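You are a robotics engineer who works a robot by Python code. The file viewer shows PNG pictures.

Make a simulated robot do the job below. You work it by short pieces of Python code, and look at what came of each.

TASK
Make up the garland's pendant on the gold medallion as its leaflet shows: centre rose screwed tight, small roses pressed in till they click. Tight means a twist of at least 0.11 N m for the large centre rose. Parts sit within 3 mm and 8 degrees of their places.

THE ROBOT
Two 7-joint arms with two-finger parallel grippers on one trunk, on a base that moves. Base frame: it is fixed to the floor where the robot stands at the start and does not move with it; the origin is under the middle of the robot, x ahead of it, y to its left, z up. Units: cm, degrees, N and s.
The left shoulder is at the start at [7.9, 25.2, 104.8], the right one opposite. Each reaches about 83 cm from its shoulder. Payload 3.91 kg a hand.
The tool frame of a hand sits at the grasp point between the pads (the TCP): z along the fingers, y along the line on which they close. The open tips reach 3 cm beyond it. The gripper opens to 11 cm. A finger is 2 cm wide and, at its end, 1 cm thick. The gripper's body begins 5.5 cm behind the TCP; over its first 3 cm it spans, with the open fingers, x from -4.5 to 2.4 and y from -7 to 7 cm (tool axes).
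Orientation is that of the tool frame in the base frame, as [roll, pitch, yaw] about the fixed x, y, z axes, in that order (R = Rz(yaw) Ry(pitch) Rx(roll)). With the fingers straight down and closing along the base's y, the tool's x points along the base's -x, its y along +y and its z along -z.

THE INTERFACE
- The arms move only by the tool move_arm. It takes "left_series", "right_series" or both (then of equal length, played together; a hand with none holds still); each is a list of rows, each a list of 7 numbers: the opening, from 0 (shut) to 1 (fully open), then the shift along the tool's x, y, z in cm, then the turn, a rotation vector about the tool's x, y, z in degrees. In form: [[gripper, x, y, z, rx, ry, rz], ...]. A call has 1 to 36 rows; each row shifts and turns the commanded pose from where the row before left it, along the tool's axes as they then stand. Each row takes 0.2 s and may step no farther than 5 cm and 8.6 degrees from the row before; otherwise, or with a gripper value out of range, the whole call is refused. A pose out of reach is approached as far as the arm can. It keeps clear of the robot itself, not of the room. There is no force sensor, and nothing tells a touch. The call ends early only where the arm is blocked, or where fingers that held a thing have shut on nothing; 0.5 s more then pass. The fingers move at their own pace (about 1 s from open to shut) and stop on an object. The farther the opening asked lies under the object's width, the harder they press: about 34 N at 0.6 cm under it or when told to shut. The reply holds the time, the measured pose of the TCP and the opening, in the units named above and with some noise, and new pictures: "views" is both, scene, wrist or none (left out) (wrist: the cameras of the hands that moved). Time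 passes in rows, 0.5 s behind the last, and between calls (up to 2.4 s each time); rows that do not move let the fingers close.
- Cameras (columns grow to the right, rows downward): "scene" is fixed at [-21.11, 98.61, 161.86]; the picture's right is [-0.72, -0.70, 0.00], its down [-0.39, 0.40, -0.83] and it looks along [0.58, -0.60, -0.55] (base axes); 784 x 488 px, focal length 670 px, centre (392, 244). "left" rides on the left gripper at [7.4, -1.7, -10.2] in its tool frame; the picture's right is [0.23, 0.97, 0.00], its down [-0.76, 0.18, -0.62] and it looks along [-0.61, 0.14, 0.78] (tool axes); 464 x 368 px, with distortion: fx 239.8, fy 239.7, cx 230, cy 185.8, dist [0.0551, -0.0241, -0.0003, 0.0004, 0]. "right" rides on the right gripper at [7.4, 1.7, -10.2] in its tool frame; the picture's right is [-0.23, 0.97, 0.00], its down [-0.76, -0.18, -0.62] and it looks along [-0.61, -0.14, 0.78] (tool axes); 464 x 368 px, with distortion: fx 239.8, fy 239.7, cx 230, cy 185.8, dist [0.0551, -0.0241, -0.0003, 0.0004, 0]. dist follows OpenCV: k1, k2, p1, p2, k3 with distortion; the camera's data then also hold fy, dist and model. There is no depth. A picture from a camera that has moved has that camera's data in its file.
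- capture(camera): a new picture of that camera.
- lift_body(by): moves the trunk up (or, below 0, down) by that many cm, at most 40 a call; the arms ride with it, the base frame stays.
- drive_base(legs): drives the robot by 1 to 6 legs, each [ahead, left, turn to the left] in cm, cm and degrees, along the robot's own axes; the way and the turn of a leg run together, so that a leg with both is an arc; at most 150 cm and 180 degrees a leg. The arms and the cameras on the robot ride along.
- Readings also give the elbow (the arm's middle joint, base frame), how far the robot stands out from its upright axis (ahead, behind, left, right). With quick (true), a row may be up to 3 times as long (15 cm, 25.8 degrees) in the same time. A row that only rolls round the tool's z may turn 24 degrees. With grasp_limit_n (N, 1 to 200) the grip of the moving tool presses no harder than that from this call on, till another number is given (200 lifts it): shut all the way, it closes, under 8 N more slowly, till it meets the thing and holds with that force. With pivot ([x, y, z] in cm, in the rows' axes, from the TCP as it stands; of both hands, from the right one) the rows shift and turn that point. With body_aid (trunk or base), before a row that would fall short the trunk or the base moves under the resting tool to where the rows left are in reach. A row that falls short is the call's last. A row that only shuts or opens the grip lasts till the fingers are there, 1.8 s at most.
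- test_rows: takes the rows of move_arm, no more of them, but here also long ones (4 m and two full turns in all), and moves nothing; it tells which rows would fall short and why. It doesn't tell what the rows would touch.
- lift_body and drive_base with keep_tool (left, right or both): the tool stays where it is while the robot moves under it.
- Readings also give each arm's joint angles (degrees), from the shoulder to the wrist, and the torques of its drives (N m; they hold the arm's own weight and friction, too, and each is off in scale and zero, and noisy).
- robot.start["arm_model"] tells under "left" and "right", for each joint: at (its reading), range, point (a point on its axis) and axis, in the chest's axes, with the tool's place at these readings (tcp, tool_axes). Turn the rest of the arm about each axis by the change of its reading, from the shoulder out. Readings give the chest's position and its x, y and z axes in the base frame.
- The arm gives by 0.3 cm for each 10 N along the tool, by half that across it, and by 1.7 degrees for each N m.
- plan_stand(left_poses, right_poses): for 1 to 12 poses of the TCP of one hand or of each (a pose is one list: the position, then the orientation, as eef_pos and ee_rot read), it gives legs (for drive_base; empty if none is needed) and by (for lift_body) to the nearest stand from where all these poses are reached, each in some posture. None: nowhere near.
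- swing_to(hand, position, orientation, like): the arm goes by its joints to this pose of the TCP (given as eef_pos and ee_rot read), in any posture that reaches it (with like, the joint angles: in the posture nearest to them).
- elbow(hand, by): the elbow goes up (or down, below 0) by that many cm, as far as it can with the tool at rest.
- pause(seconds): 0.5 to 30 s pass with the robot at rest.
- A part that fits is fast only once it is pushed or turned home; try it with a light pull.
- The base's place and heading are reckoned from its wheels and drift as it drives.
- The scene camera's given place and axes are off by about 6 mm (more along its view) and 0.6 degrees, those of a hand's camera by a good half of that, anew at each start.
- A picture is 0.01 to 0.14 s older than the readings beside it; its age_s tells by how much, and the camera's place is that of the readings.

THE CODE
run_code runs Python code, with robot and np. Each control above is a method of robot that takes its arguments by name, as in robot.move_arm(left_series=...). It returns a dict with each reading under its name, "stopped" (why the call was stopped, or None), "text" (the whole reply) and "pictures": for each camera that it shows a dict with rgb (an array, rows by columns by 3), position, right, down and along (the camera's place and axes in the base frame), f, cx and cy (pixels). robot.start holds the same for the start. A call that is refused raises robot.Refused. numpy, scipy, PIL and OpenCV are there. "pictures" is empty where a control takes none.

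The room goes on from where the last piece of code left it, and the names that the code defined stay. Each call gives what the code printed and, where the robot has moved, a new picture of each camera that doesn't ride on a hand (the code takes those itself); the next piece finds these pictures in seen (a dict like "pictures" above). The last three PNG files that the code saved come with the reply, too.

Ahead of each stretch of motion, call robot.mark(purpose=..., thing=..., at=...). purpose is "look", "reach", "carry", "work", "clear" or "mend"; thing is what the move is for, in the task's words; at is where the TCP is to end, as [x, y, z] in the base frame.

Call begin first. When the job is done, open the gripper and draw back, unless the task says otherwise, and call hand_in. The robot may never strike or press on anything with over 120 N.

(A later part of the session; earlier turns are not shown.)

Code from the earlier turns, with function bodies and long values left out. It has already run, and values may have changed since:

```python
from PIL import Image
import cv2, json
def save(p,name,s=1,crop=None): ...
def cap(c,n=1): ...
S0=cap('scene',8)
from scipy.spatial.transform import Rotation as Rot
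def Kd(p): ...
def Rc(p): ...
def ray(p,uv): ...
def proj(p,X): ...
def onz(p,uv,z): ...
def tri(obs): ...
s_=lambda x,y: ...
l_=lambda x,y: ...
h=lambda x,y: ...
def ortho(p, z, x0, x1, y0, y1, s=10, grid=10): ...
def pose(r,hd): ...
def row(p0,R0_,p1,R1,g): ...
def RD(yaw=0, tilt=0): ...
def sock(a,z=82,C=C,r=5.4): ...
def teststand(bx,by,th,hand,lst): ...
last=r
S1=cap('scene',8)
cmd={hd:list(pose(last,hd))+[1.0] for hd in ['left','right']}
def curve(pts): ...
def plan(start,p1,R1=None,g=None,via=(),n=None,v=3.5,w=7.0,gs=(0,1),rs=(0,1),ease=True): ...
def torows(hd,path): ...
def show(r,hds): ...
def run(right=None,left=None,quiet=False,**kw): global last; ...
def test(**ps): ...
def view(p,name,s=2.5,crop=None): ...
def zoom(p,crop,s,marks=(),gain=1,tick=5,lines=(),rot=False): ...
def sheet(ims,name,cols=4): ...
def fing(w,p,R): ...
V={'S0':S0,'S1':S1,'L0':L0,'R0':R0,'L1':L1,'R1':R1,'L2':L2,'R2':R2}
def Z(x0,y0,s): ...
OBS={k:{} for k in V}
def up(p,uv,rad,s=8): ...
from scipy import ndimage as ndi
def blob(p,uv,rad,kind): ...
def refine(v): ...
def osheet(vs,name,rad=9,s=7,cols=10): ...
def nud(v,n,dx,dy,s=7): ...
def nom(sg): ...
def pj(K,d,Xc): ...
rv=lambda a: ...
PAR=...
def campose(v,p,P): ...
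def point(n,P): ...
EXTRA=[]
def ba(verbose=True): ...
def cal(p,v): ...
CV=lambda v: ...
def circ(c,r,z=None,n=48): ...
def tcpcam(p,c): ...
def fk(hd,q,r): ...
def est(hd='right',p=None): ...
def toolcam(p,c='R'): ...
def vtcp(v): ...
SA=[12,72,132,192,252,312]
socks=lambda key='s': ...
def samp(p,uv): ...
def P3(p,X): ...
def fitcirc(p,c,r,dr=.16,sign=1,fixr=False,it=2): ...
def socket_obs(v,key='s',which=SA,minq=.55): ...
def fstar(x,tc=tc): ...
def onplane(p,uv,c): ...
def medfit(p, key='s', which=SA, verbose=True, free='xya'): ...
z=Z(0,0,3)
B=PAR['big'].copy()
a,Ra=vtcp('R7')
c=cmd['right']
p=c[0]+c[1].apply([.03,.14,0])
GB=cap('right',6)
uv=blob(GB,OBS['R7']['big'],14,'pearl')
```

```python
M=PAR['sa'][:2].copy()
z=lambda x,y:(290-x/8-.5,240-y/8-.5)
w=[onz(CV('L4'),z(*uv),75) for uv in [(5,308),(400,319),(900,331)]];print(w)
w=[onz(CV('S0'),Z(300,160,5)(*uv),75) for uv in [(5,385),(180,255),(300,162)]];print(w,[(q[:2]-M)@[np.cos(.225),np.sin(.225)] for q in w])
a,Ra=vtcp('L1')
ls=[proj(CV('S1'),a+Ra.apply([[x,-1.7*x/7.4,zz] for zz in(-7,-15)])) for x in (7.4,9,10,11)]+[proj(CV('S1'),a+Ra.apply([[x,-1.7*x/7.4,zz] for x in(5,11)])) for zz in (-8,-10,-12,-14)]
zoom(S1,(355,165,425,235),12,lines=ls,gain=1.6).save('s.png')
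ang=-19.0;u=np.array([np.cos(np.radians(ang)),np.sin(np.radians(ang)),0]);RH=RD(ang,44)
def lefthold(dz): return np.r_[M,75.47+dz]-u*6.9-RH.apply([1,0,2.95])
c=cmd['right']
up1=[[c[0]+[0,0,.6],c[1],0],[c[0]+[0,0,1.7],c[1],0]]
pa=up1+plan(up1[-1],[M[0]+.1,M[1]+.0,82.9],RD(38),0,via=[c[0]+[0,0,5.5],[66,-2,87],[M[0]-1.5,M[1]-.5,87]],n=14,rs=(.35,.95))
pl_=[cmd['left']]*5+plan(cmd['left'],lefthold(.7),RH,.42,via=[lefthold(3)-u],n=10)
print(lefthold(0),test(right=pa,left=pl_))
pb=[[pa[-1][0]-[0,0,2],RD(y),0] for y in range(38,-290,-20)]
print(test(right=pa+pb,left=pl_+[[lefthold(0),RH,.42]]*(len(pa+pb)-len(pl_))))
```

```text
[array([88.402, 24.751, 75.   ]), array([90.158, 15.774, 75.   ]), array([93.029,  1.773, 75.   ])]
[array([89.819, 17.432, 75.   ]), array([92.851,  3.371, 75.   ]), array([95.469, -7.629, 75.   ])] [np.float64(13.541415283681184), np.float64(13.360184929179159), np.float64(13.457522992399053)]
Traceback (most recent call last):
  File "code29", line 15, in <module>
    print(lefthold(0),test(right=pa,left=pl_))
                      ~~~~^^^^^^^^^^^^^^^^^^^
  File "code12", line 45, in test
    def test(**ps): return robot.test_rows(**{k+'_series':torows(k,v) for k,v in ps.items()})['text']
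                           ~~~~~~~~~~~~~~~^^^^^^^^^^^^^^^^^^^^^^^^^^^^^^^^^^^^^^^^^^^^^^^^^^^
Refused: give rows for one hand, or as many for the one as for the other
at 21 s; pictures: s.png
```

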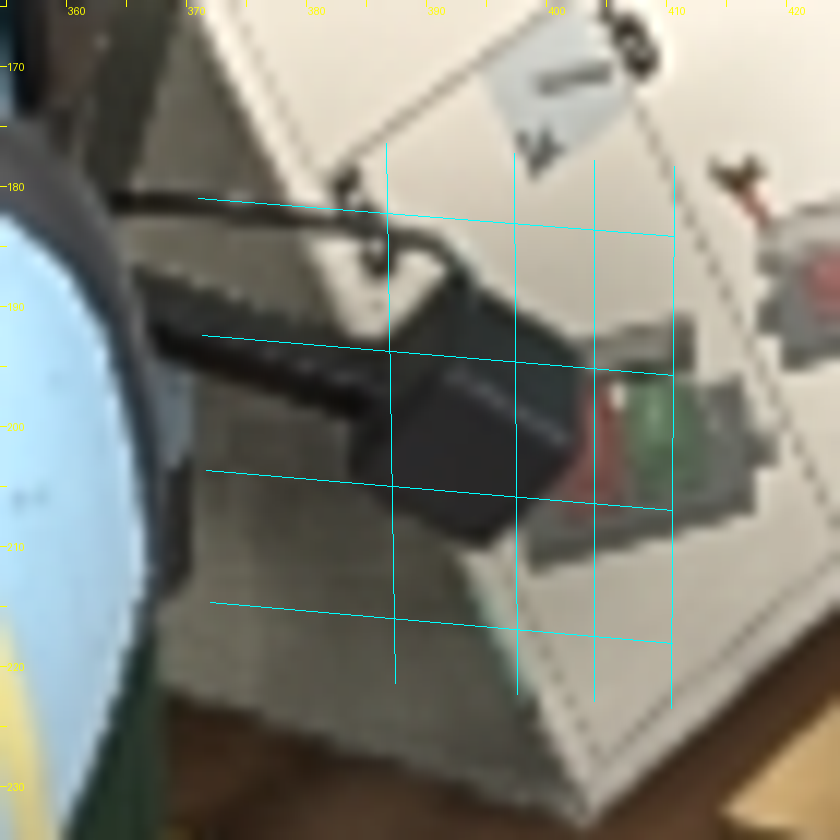

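```python
def test(**ps):
    n=max(map(len,ps.values()))
    return robot.test_rows(**{k+'_series':torows(k,v+[v[-1]]*(n-len(v))) for k,v in ps.items()})['text']
print(lefthold(0),test(right=pa,left=pl_))
pb=[[pa[-1][0]-[0,0,2],RD(y),0] for y in range(38,-290,-20)]
print(test(right=pa+pb,left=pl_+[[lefthold(0),RH,.42]]))
```

```text
[69.042 16.194 78.287] every row is in reach
every row is in reach
at 21 s; pictures: scene
```

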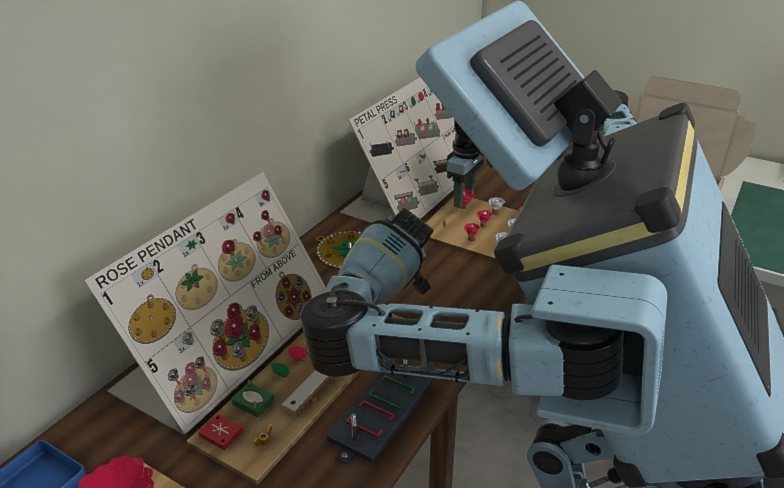

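```python
from scipy.spatial import cKDTree
def box(x,y,z,d=.6): return np.stack(np.meshgrid(*[np.linspace(a,b,int((b-a)/d)+2) for a,b in(x,y,z)]),-1).reshape(-1,3)
def handpts(c,w):
    sg=1 if c=='R' else -1
    return np.concatenate([box((-1,1),(w/2,w/2+1.3),(-5.5,3)),box((-1,1),(-w/2-1.3,-w/2),(-5.5,3)),box((-4.5,2.4),(-7,7),(-10,-5.5)),box((-4.5,4),(-4.5,4.5),(-23,-10),1),box((6.5,10),(sg*1.9-1.4,sg*1.9+1.4),(-13,-9))])
lfl=np.array([[72.4+s*.225+t*.465,-.44-s*.974+t*.107,75.4+t*.88] for s in np.arange(0,42,.7) for t in np.arange(0,30,.7)])
def clear(pr,pl=None,wr=5.2):
    pl=pl or [cmd['left']];n=max(len(pr),len(pl));o=[]
    for i in range(n):
        a=pr[min(i,len(pr)-1)];b=pl[min(i,len(pl)-1)]
        A=a[0]+a[1].apply(handpts('R',max(wr,a[2]*11)));T=cKDTree(A)
        o.append((T.query(b[0]+b[1].apply(handpts('L',b[2]*11)))[0].min(),T.query(lfl)[0].min()))
    return np.array(o).T.round(1)
print(proj(CV('S0'),lfl[42]))
cl=clear(pa,pl_);print(cl);print(clear(pb,[[lefthold(0),RH,.42]]))
if cl.min()>2:
    robot.mark(purpose='carry',thing='large centre rose (left hand comes to steady the medallion)',at=[M[0],M[1],82.2])
    run(right=pa,left=pl_)
    V['R8']=cap('right',6);V['L8']=cap('left',6);est('right',V['R8']);est('left',V['L8'])
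    zoom(V['R8'],(60,0,400,250),3.5,proj(CV('R8'),socks('sa')),tick=10,gain=1.3).save('r.png')
    zoom(V['L8'],(80,80,380,270),4,proj(CV('L8'),socks('sa')),tick=10,gain=1.2,rot=True).save('l.png')
```

```text
[350.99  121.126]
[[27.8 28.1 28.1 27.5 25.3 21.8 17.6 13.3  9.4  6.3  4.8  4.3  3.9  3.5  3.1  2.9]
 [ 7.1  7.6  7.9  8.5  9.   9.2  9.1  8.5  7.1  5.2  3.3  3.3  4.5  4.9  5.2  5.2]]
[[2.  2.4 2.  2.4 3.1 2.4 1.9 2.  1.5 1.2 1.5 2.8 4.2 2.3 1.4 1.2 1.8]
 [5.2 5.4 4.9 4.3 5.1 7.2 7.7 6.4 4.5 4.3 5.4 5.2 5.3 2.6 2.2 3.1 5.8]]
right t 24.4 pos [77.03 13.57 83.14] err [0.106 0.056 0.24 ] roterr [ 0.33 -0.25  0.  ] w 5.16
   q [118.0, 26.1, -85.0, 61.0, -95.4, 89.8, -163.0] tau [22.33, 0.01, 6.23, 1.1, -0.08, -0.2, 0.22] chest [13.25, 13.59, 105.82] base [7.09, 11.37, 20.4]
left t 24.4 pos [68.8  16.12 79.06] err [-0.242 -0.074  0.073] roterr [ 0.13  0.17 -0.23] w 4.62
   q [109.1, -2.5, -93.2, 74.4, 44.0, -52.0, 51.7] tau [14.87, -2.54, 11.69, 1.92, -0.64, 0.45, -0.08] chest [13.25, 13.59, 105.82] base [7.09, 11.37, 20.4]
right cmd [76.924 13.514 82.9  ] cam [0.106 0.179 0.275] [ 0.24 -0.26  0.02] read [0.106 0.056 0.24 ] fk [0.125 0.075 0.167] [ 0.29 -0.3  -0.06]
left cmd [69.042 16.194 78.987] cam [-0.156 -0.075  0.1  ] [ 0.06  0.19 -0.35] read [-0.242 -0.074  0.073] fk [-0.13   0.013 -0.06 ] [ 0.14  0.14 -0.29]
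at 24 s; pictures: scene, r.png, l.png
```

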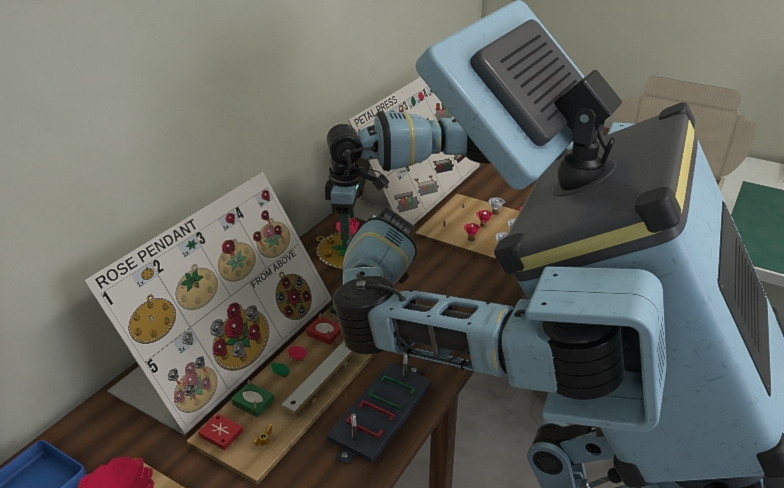

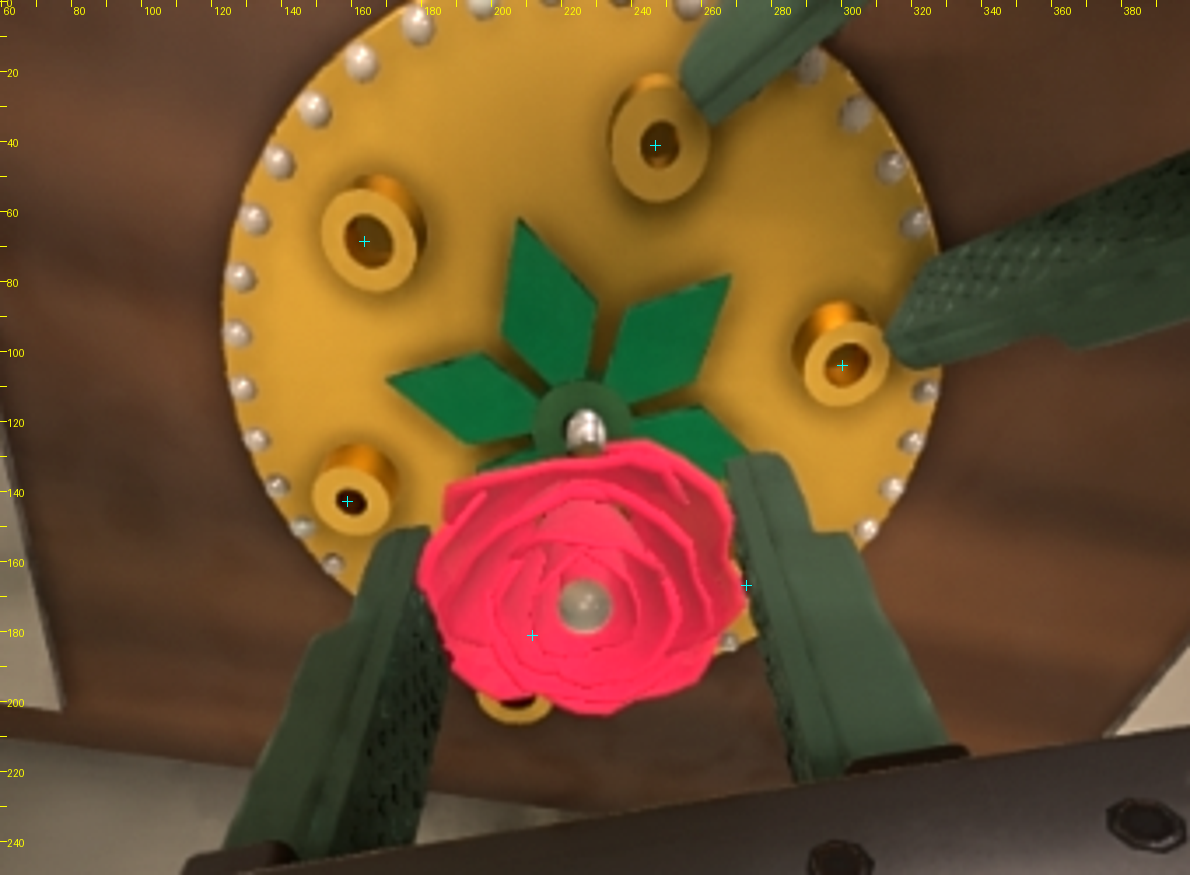

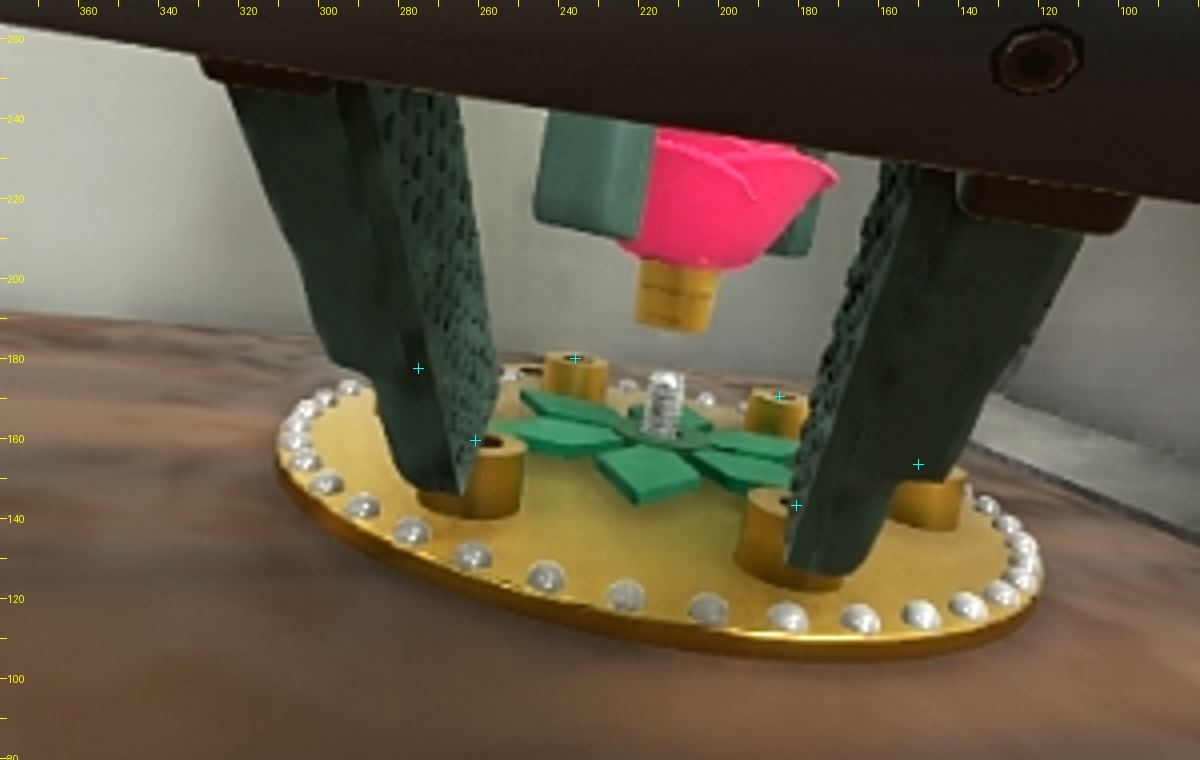

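```python
socket_obs('R8','sa',[132,192,252,312])
OBS['L8']={'sa%d'%a:blob(V['L8'],proj(CV('L8'),point('sa%d'%a,PAR)),7,'dark') for a in (12,312)}
import inspect
ba(False);print({k:PAR[k] for k in['sa','mR','mL','nR8','nL8','fing']})
a,Ra=vtcp('R8');print('tcp',a,'nut',a+Ra.apply([.07,.02,4.72]))
def edges(p,c,zs,r,dr=.25,chan=None):
    # left/right silhouette edges of an upright cylinder at c; returns lateral centre, radius
    o=np.array(p['position']);n=np.r_[c[:2]-o[:2],0];n/=np.linalg.norm(n);l=np.array([-n[1],n[0],0]);out=[]
    for zz in zs:
        e=[]
        for sg in(1,-1):
            ts=sg*r+np.linspace(-dr,dr,61);X=np.r_[c[:2],0]+ts[None,:,None]*l+(zz+np.linspace(-.08,.08,5))[:,None,None]*np.array([0,0,1.])
            I=samp(p,P3(p,X)).mean(0);g=np.linalg.norm(np.gradient(ndi.gaussian_filter1d(I,3,axis=0),axis=0),axis=1);e.append(ts[g.argmax()])
        out.append((zz,(e[0]+e[1])/2,(e[0]-e[1])/2))
    return np.array(out),l
def sideview(p,c,z0=75,z1=82,w=3.5,s=110,gain=1.2):
    o=np.array(p['position']);n=np.r_[c[:2]-o[:2],0];n/=np.linalg.norm(n);l=np.array([-n[1],n[0],0])
    T,Zz=np.meshgrid(np.arange(w,-w,-1/s),np.arange(z1,z0,-1/s));X=np.r_[c[:2],0]+T[...,None]*l+Zz[...,None]*np.array([0,0,1.])
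    im=np.clip(samp(p,P3(p,X))*gain,0,255).astype(np.uint8);ov=im.copy()
    for zz in np.arange(np.ceil(z0),z1,.5):
        i=int(round((z1-zz)*s));cv2.line(ov,(0,i),(im.shape[1],i),(0,255,255),1);cv2.putText(ov,'%g'%zz,(2,i-2),0,.45,(255,255,0),2)
    for t in np.arange(-3,3.1,1):
        j=int(round((w-t)*s));cv2.line(ov,(j,0),(j,im.shape[0]),(0,255,255) if t else (255,255,255),1)
    return Image.fromarray(cv2.addWeighted(im,.6,ov,.4,0))
M=PAR['sa'][:2].copy()
print(edges(CV('L8'),M,[78.7,79.0,79.3,79.6],.85));print(edges(CV('L8'),M,[76.5,76.8,77.2],.4,.15))
sideview(CV('L8'),M).save('l.png')
b,Rb=vtcp('L8')
for sy in(1,-1):
    q=b+Rb.apply([.975,sy*2.38,2.95]);print(q,(q[:2]-M)@u[:2],np.linalg.norm(q[:2]-M))
print(fitcirc(CV('R8'),[*M,75.47],7.85,dr=.3,sign=-1))
```

```text
132 [-0.037  0.079] r 0.444 q 1.00 True
192 [-0.035  0.081] r 0.346 q 0.88 True
252 [-0.031  0.084] r 0.446 q 1.00 True
312 [-0.026  0.083] r 0.336 q 1.00 True
{'sa': array([76.779, 13.551, 76.541,  5.481, -1.075]), 'mR': array([ 0.141, -0.219, -0.324,  0.077,  0.244,  0.186]), 'mL': array([ 0.559, -0.102,  0.476,  0.253, -0.098,  0.059]), 'nR8': array([ 0.01 , -0.025, -0.003, -0.015, -0.005, -0.009]), 'nL8': array([ 0.005,  0.   ,  0.004, -0.001, -0.005,  0.001]), 'fing': array([0.977, 2.971, 0.086])}
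tcp [77.042 13.664 83.172] nut [76.997 13.655 78.452]
(array([[78.7  ,  0.037,  0.787],
       [79.   ,  0.104,  0.754],
       [79.3  ,  0.087,  0.771],
       [79.6  ,  0.058,  0.825]]), array([0.27 , 0.963, 0.   ]))
(array([[76.5  , -0.085,  0.395],
       [76.8  , -0.09 ,  0.375],
       [77.2  ,  0.005,  0.285]]), array([0.27 , 0.963, 0.   ]))
[70.943 17.921 76.288] -6.9405744675514836 7.290629296114528
[69.366 13.43  76.288] -6.969567827306379 7.413862142394121
(array([76.754, 13.547, 75.47 ]), np.float64(7.717042658263269), 0.4583333333333333)
at 24 s; pictures: l.png
```

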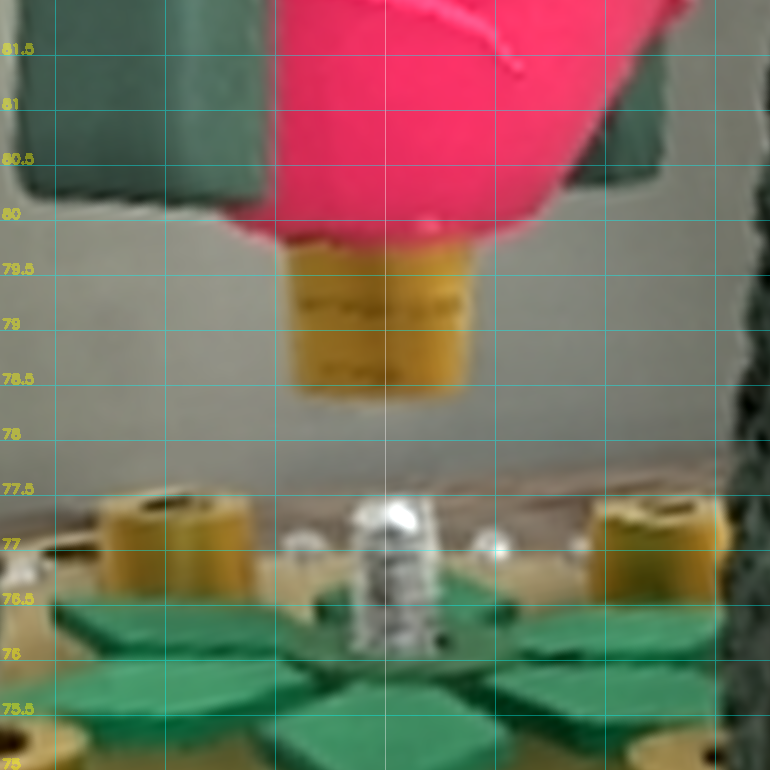

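```python
OFF={'right':np.array([0,-.05,.02]),'left':np.array([-.04,-.11,.11])}
def tcp(hd='right',r=None):
    r=r or last;p,R=fk(hd,r[hd+'_joint angles'],r);return p+OFF[hd],R
def shot(hd='right',n=4):
    p=cap(hd,n);c=hd[0].upper();a,Ra=tcp(hd);Rm=Rot.concatenate([Ra,tcpcam(p,c)[1]]).mean();t=toolcam(p,c)
    q=dict(p);q.update(position=a+Rm.apply(t['position']),right=Rm.apply(t['right']),down=Rm.apply(t['down']),along=Rm.apply(t['along']),tcp=(a,Rm),raw=p);return q
c=cmd['right'];l=cmd['left']
robot.mark(purpose='carry',thing='large centre rose onto the stud (left hand steadies the medallion)',at=[M[0],M[1],81.8])
run(right=plan(c,c[0]+[-.17,-.08,-.85],n=3),left=[[l[0]+[0,0,-dz],l[1],l[2]] for dz in(.5,.9,1.15)])
def status(key='sa',pic=True,tip=(.07,.02,4.72)):
    global gR,gL
    gR=shot('right');gL=shot('left');a,Ra=gR['tcp']
    m=medfit(gR,key);nb=a+Ra.apply(tip)
    print('tcp',a,'lag',a-cmd['right'][0],(Ra*cmd['right'][1].inv()).as_rotvec(degrees=True).round(2),'tip',nb,'vs centre',nb[:2]-m[:2],'| left lag',gL['tcp'][0]-cmd['left'][0])
    if pic:
        zoom(gR,(60,0,400,250),2.6,tick=10,gain=1.3).save('r.png');sideview(gL,m[:2],s=90).save('l.png')
    return m
m=status()
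print(edges(gL,m,[78,78.3,78.6],.8)[0],edges(gL,m,[76.5,76.8],.4,.2)[0])
```

```text
right t 25.8 pos [76.88 13.45 82.29] err [0.126 0.016 0.24 ] roterr [ 0.25 -0.32  0.  ] w 5.16
   q [117.1, 26.5, -85.2, 61.7, -95.7, 89.0, -162.7] tau [22.04, -0.81, 6.72, 0.78, -0.12, -0.25, 0.23] chest [13.12, 13.67, 106.0] base [7.09, 11.37, 20.4]
left t 25.8 pos [68.96 16.19 78.58] err [-0.082 -0.004  0.743] roterr [-0.06 -0.4  -0.13] w 4.63
   q [108.3, -2.6, -93.3, 73.8, 42.9, -51.2, 51.9] tau [10.48, -2.69, 6.71, 0.59, 0.23, -0.14, -0.19] chest [13.12, 13.67, 106.0] base [7.09, 11.37, 20.4]
medallion [76.723 13.539 -0.934] from [72, 132, 192, 252, 312] res 0.047
tcp [76.717 13.479 82.343] lag [-0.037  0.045  0.293] [ 0.26 -0.21 -0.03] tip [76.667 13.473 77.623] vs centre [-0.056 -0.065] | left lag [-0.142 -0.004  0.842]
[[78.    -0.071  0.771]
 [78.3   -0.075  0.775]
 [78.6   -0.117  0.842]] [[76.5   -0.03   0.377]
 [76.8   -0.057  0.29 ]]
at 26 s; pictures: scene, r.png, l.png
```

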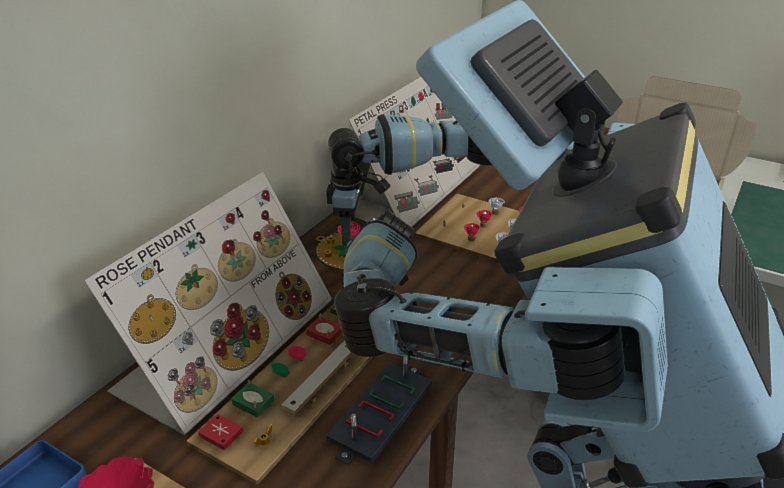

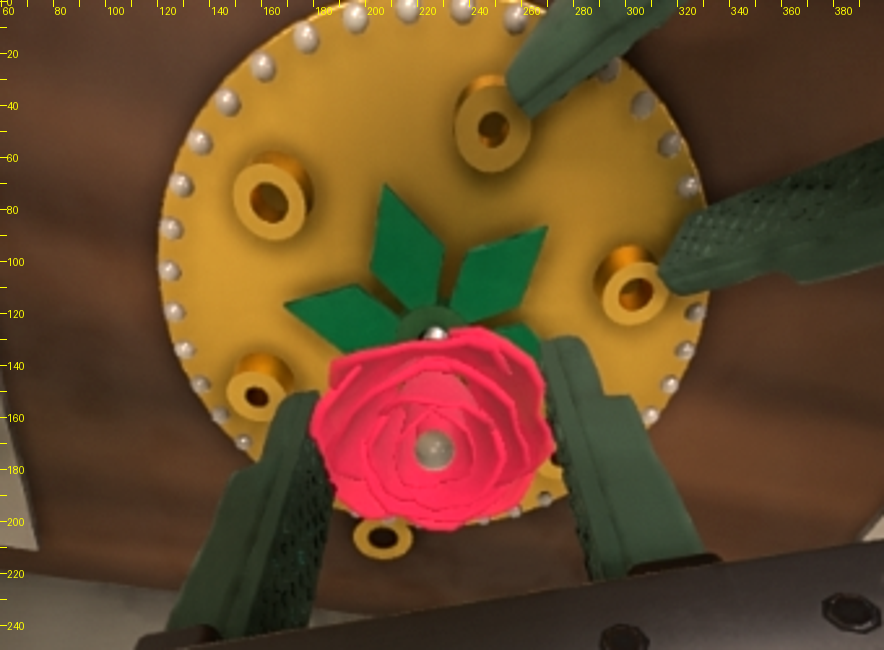

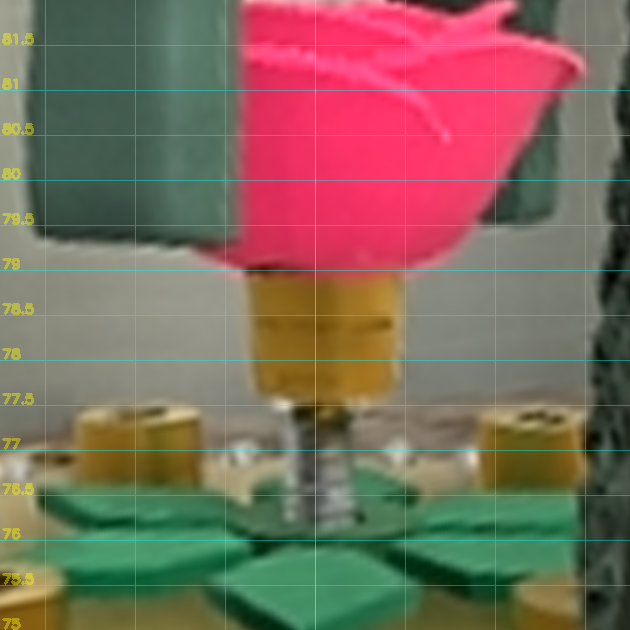

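```python
c=cmd['right'];p=c[0]+[.04,.05,0]
run(right=[[p+[0,0,-dz],c[1],0] for dz in (.1,.35,.65,.9)])
m=status()
```

```text
right t 27.1 pos [76.78 13.47 81.13] err [-0.014 -0.014 -0.02 ] roterr [ 0.36  0.03 -0.1 ] w 5.16
   q [116.2, 26.3, -85.3, 61.1, -95.9, 88.2, -163.0] tau [21.29, -0.8, 5.71, 1.57, 0.21, 0.25, 0.26] chest [13.14, 13.67, 106.0] base [7.09, 11.37, 20.4]
medallion [76.779 13.467 -1.405] from [72, 132, 192, 252, 312] res 0.046
tcp [76.751 13.464 81.343] lag [-0.043 -0.021  0.193] [ 0.36  0.02 -0.11] tip [76.682 13.466 76.623] vs centre [-0.097 -0.001] | left lag [-0.115 -0.035  0.848]
at 27 s; pictures: scene, r.png, l.png
```

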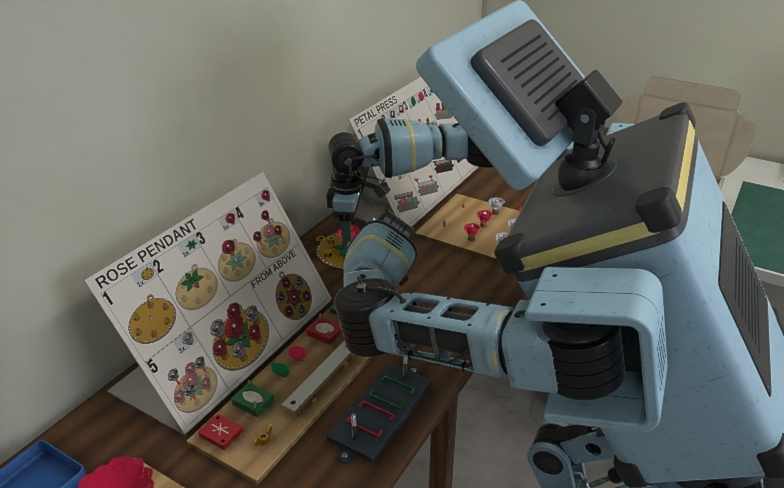

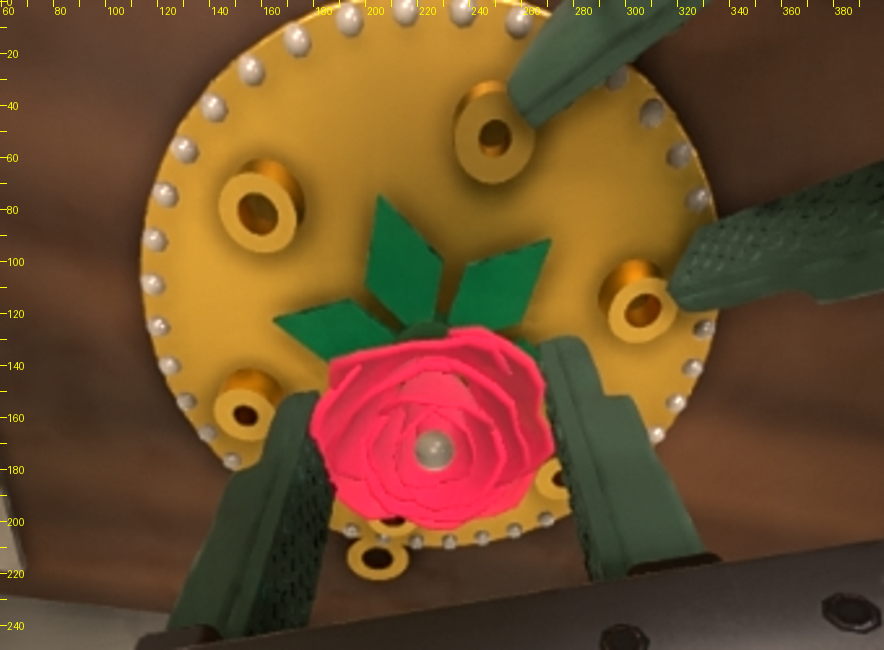

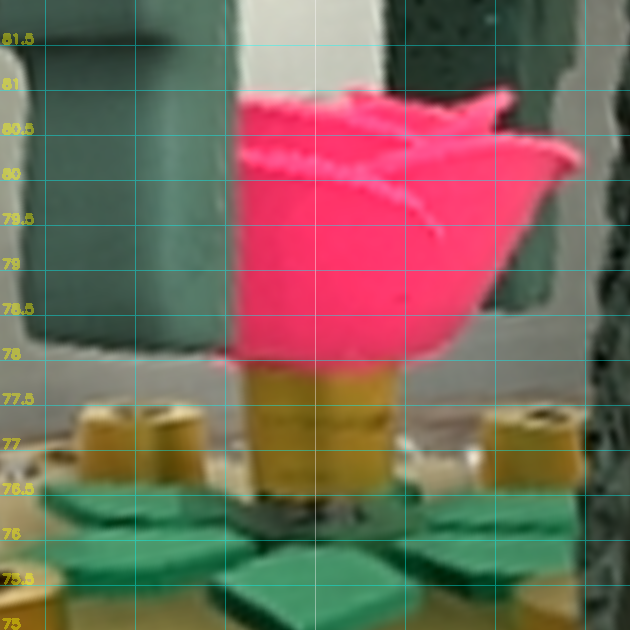

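```python
c=cmd['right'];AX=c[0]+c[1].apply([.05,.02,0]);AX[:2]+=[.03,0];yaw=38.
def screw(dy,dz,step=15,g=0,off=(.05,.02,0),pre=0):
    global yaw
    n=int(np.ceil(abs(dy)/step));pa=[]
    if pre: AX[2]+=pre;pa.append([AX-RD(yaw).apply(off),RD(yaw),g])
    for i in range(1,n+1):
        R=RD(yaw+dy*i/n);pa.append([AX+[0,0,dz*i/n]-R.apply(off),R,g])
    AX[2]+=dz;yaw+=dy;return pa
robot.mark(purpose='work',thing='large centre rose: screw it on',at=[M[0],M[1],80.9])
ref=gR
pa=screw(-120,-.05,pre=-.25)
try: run(right=pa,grasp_limit_n=8)
except robot.Refused as e: print(e)
m=status()
```

```text
right t 29.3 pos [76.64 13.49 81.19] err [-0.119  0.073  0.34 ] roterr [-0.04 -0.41  0.2 ] w 5.22
   q [115.4, 26.2, -83.8, 61.3, -97.7, 89.1, -43.1] tau [19.61, -0.28, 5.29, 1.38, 0.12, 0.07, 0.33] chest [13.11, 13.67, 105.95] base [7.09, 11.37, 20.4]
medallion [76.751 13.395 -1.807] from [12, 72, 132, 192] res 0.029
tcp [76.74  13.393 81.233] lag [-0.019 -0.024  0.383] [-0.2  -0.32  0.17] tip [76.777 13.449 76.513] vs centre [0.025 0.054] | left lag [-0.108 -0.114  0.926]
at 29 s; pictures: scene, r.png, l.png
```

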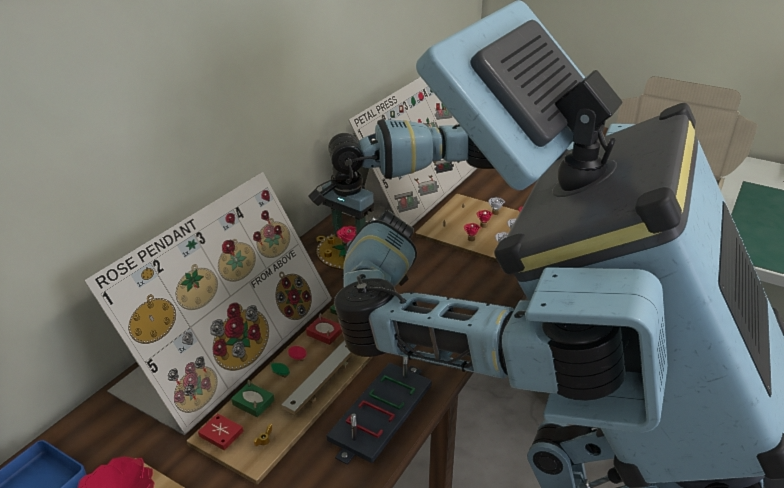

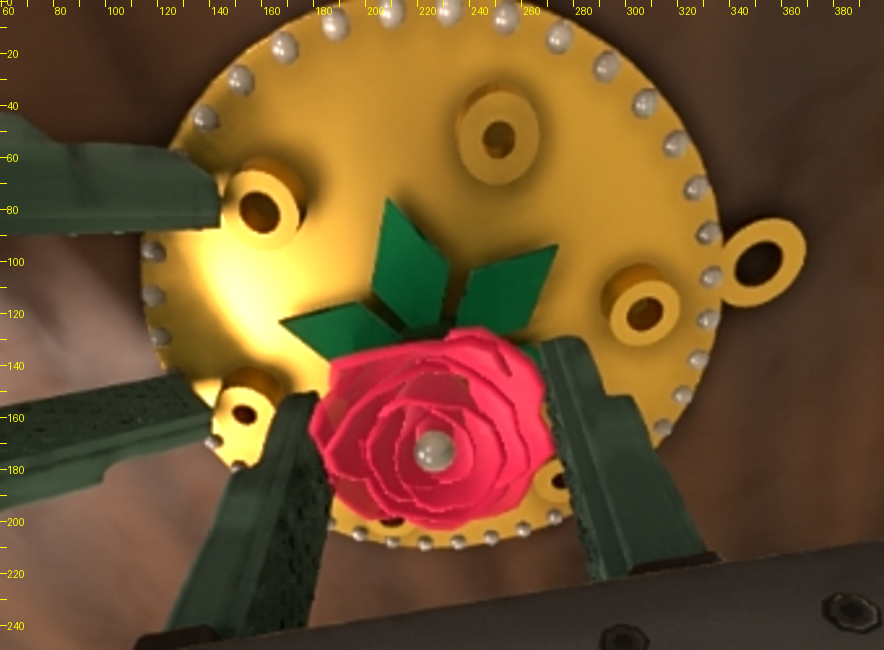

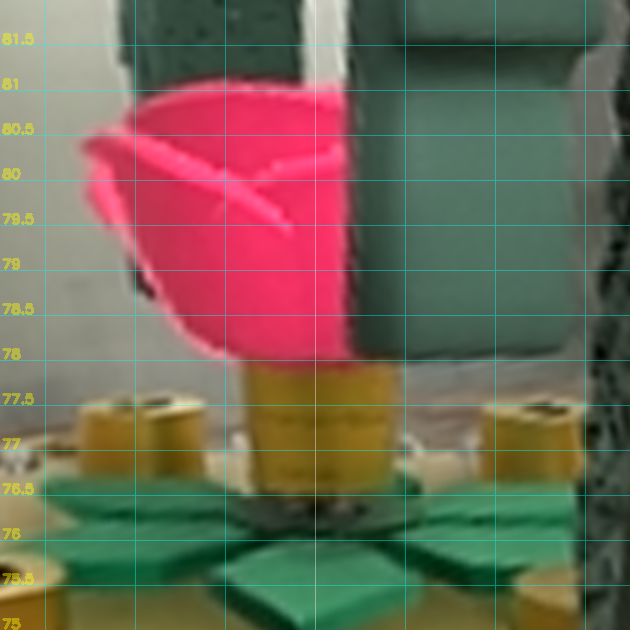

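```python
def shift(p0,p1,crop,pad=5):
    f=lambda p,c:cv2.resize(p['rgb'][c[1]:c[3],c[0]:c[2]],None,fx=10,fy=10,interpolation=cv2.INTER_CUBIC)
    r=cv2.matchTemplate(f(p1,(crop[0]-pad,crop[1]-pad,crop[2]+pad,crop[3]+pad)),f(p0,crop),cv2.TM_CCOEFF_NORMED);_,q,_,l=cv2.minMaxLoc(r)
    return np.array(l)/10-pad,q
def nutz(gL,m):
    # z of nut bottom edge and of the rose/nut boundary, relative to far socket holes
    dz=[]
    for a in (12,312):
        X=point('sa%d'%a,{'sa':[m[0],m[1],76.54,5.481,m[2]]});uv=blob(gL,proj(gL,X),7,'dark');dz.append((proj(gL,X)[1]-uv[1])/11.0)
    o=np.array(gL['position']);n=np.r_[m[:2]-o[:2],0];n/=np.linalg.norm(n);l=np.array([-n[1],n[0],0])
    zs=np.arange(75.8,78.6,.01);X=np.r_[m[:2],0]-.78*n+np.linspace(-.3,.3,9)[:,None,None]*l+zs[None,:,None]*np.array([0,0,1.])
    I=samp(gL,P3(gL,X)).mean(0);g=np.gradient(ndi.gaussian_filter1d(I[:,0],4))
    return np.round([zs[g[zs<77].argmax()],zs[zs>77.3][g[zs>77.3].argmax()]],3),np.round(dz,3)
print(nutz(gL,m));HL=[gL];HRr=[gR]
run(right=screw(-200,-.12,step=17))
m=status();print(nutz(gL,m));HL.append(gL);HRr.append(gR)
```

```text
(array([76.67, 78.11]), array([0., 0.]))
right t 32.0 pos [76.75 13.5  81.11] err [-0.052 -0.014  0.38 ] roterr [-0.12 -0.08  0.1 ] w 5.22
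   q [111.5, 25.2, -75.7, 60.6, -103.7, 92.9, 155.8] tau [19.67, 0.6, 4.99, 1.02, -0.32, -0.58, 0.19] chest [13.07, 13.65, 105.96] base [7.09, 11.37, 20.4]
medallion [76.75  13.498 -1.571] from [192, 252, 312] res 0.050
tcp [76.747 13.5   81.212] lag [-0.055 -0.014  0.482] [-0.14 -0.    0.17] tip [76.714 13.425 76.493] vs centre [-0.036 -0.073] | left lag [-0.147 -0.099  0.805]
(array([76.47, 78.37]), array([-0.037,  0.   ]))
at 32 s; pictures: scene, r.png, l.png
```

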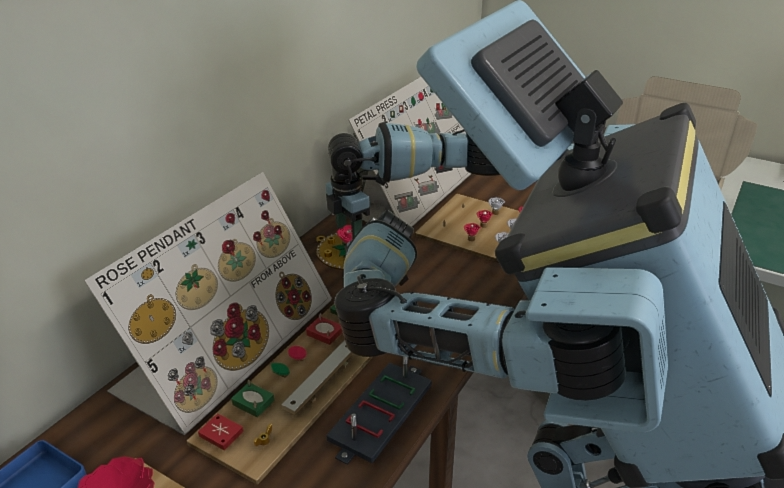

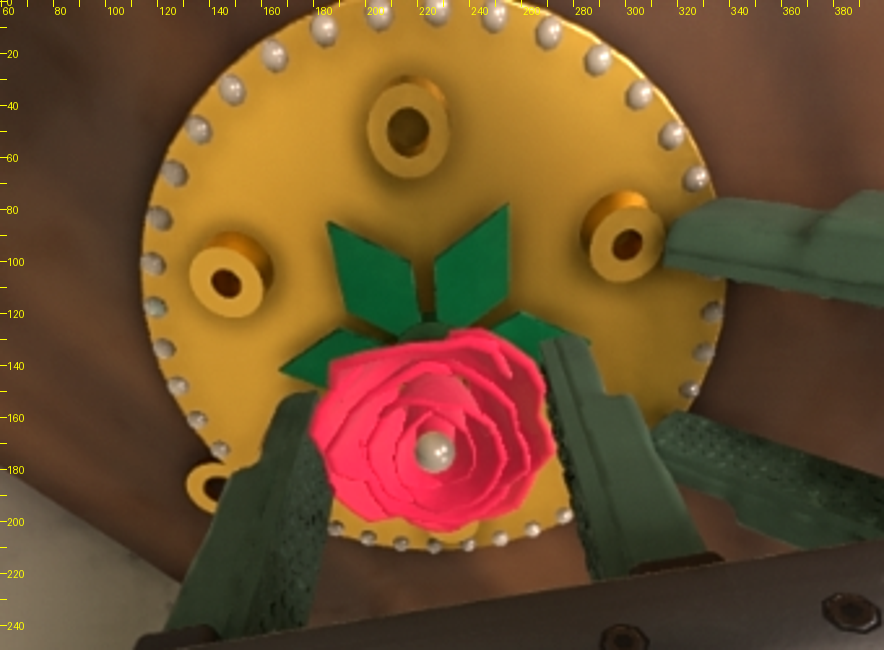

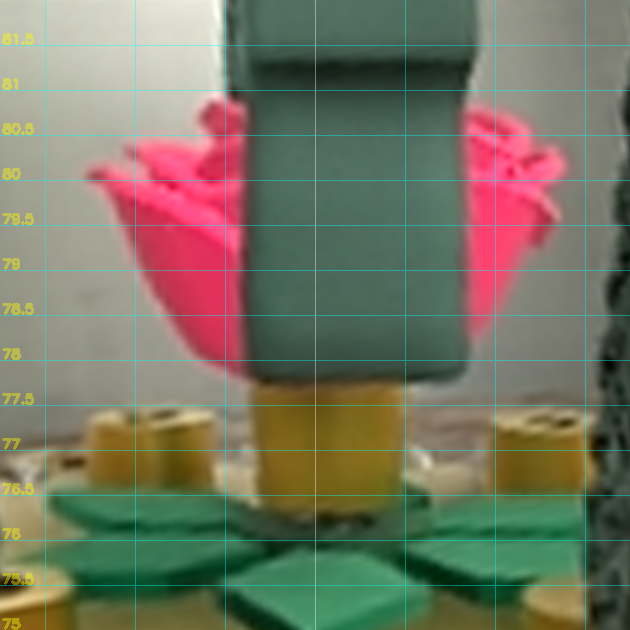

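```python
def nutpx(g):
    s,q=shift(HL[0],g,(205,148,232,163))
    vs=np.arange(158,180,.05);U,W=np.meshgrid(np.linspace(208,216,9),vs)
    I=samp(g,np.stack([U+s[0],W+s[1]],-1)).mean(1)[:,0];d=np.gradient(ndi.gaussian_filter1d(I,8));return round(vs[d.argmax()],2),s,round(q,3)
for g in HL: print(nutpx(g))
sheet([zoom(g,(185,145,245,200),10,gain=1.5) for g in HL],'l.png')
```

```text
(np.float64(168.05), array([0., 0.]), 0.997)
(np.float64(166.7), array([-0.1,  0. ]), 0.958)
at 32 s; pictures: l.png
```

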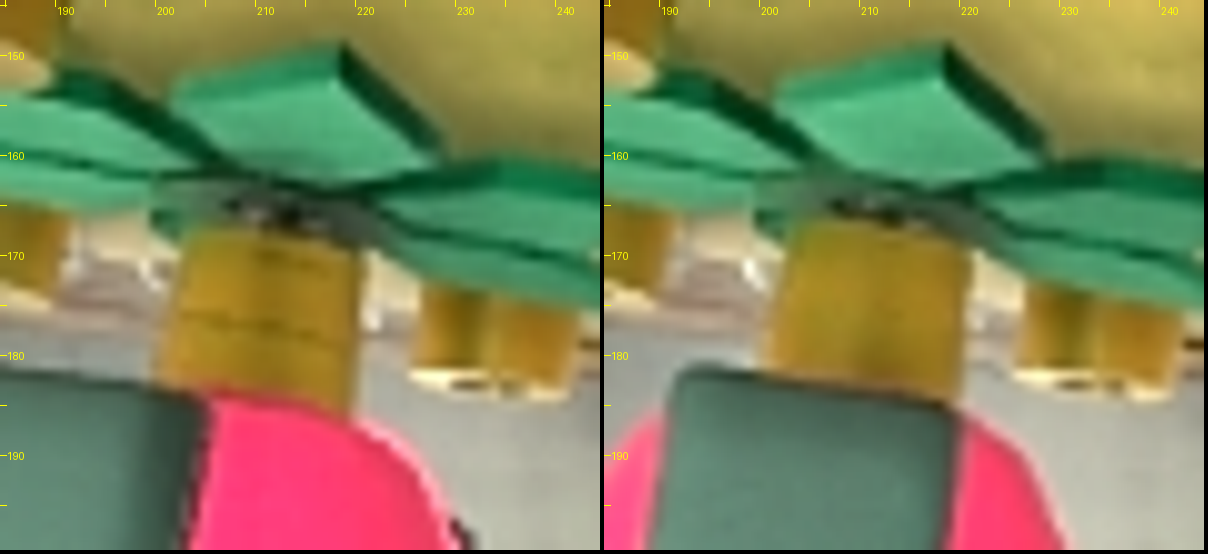

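```python
def rewind(dy):
    AX[2]+=.2;R=RD(yaw);p=AX-R.apply([.05,.02,0])
    pa=[[p,R,.0],[p,R,.6]]+screw(dy,0,step=23,g=.6);pa.append([pa[-1][0],pa[-1][1],0]);return pa
run(right=rewind(318))
m=status(pic=False);HL.append(gL);HRr.append(gR);print(nutpx(gL))
run(right=screw(-318,-.18,step=18,pre=-.05))
m=status();HL.append(gL);HRr.append(gR);print(nutpx(gL))
sheet([zoom(g,(100,20,350,230),2.7,tick=10,gain=1.2) for g in HRr[-2:]],'r.png')
```

```text
right t 37.0 pos [76.76 13.49 81.07] err [-0.064  0.008  0.14 ] roterr [ 0.1 -0.3  0.1] w 5.09
   q [116.2, 26.3, -85.7, 61.4, -96.3, 87.9, -160.8] tau [23.14, -0.22, 6.61, 1.15, 0.19, 0.16, 0.15] chest [13.14, 13.67, 105.96] base [7.09, 11.37, 20.4]
medallion [76.757 13.45  -1.524] from [132, 192, 252, 312] res 0.037
tcp [76.754 13.459 81.094] lag [-0.071 -0.023  0.164] [ 0.05 -0.37  0.01] tip [76.716 13.438 76.374] vs centre [-0.041 -0.012] | left lag [-0.083 -0.114  0.916]
(np.float64(166.55), array([0. , 0.1]), 0.947)
right t 41.3 pos [76.85 13.49 80.8 ] err [ 0.048 -0.024  0.1  ] roterr [-0.12 -0.08 -0.5 ] w 5.08
   q [111.4, 25.3, -76.0, 60.7, -103.6, 92.6, 156.5] tau [22.54, -0.69, 6.04, 1.72, 0.19, -0.35, 0.18] chest [13.12, 13.65, 105.96] base [7.09, 11.37, 20.4]
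medallion [76.746 13.45  -1.416] from [72, 192, 252, 312] res 0.053
tcp [76.75  13.455 80.946] lag [-0.052 -0.059  0.246] [-0.04 -0.03 -0.43] tip [76.719 13.388 76.226] vs centre [-0.027 -0.062] | left lag [-0.046 -0.098  0.933]
(np.float64(165.7), array([-0.1,  0. ]), 0.961)
at 41 s; pictures: scene, l.png, r.png
```

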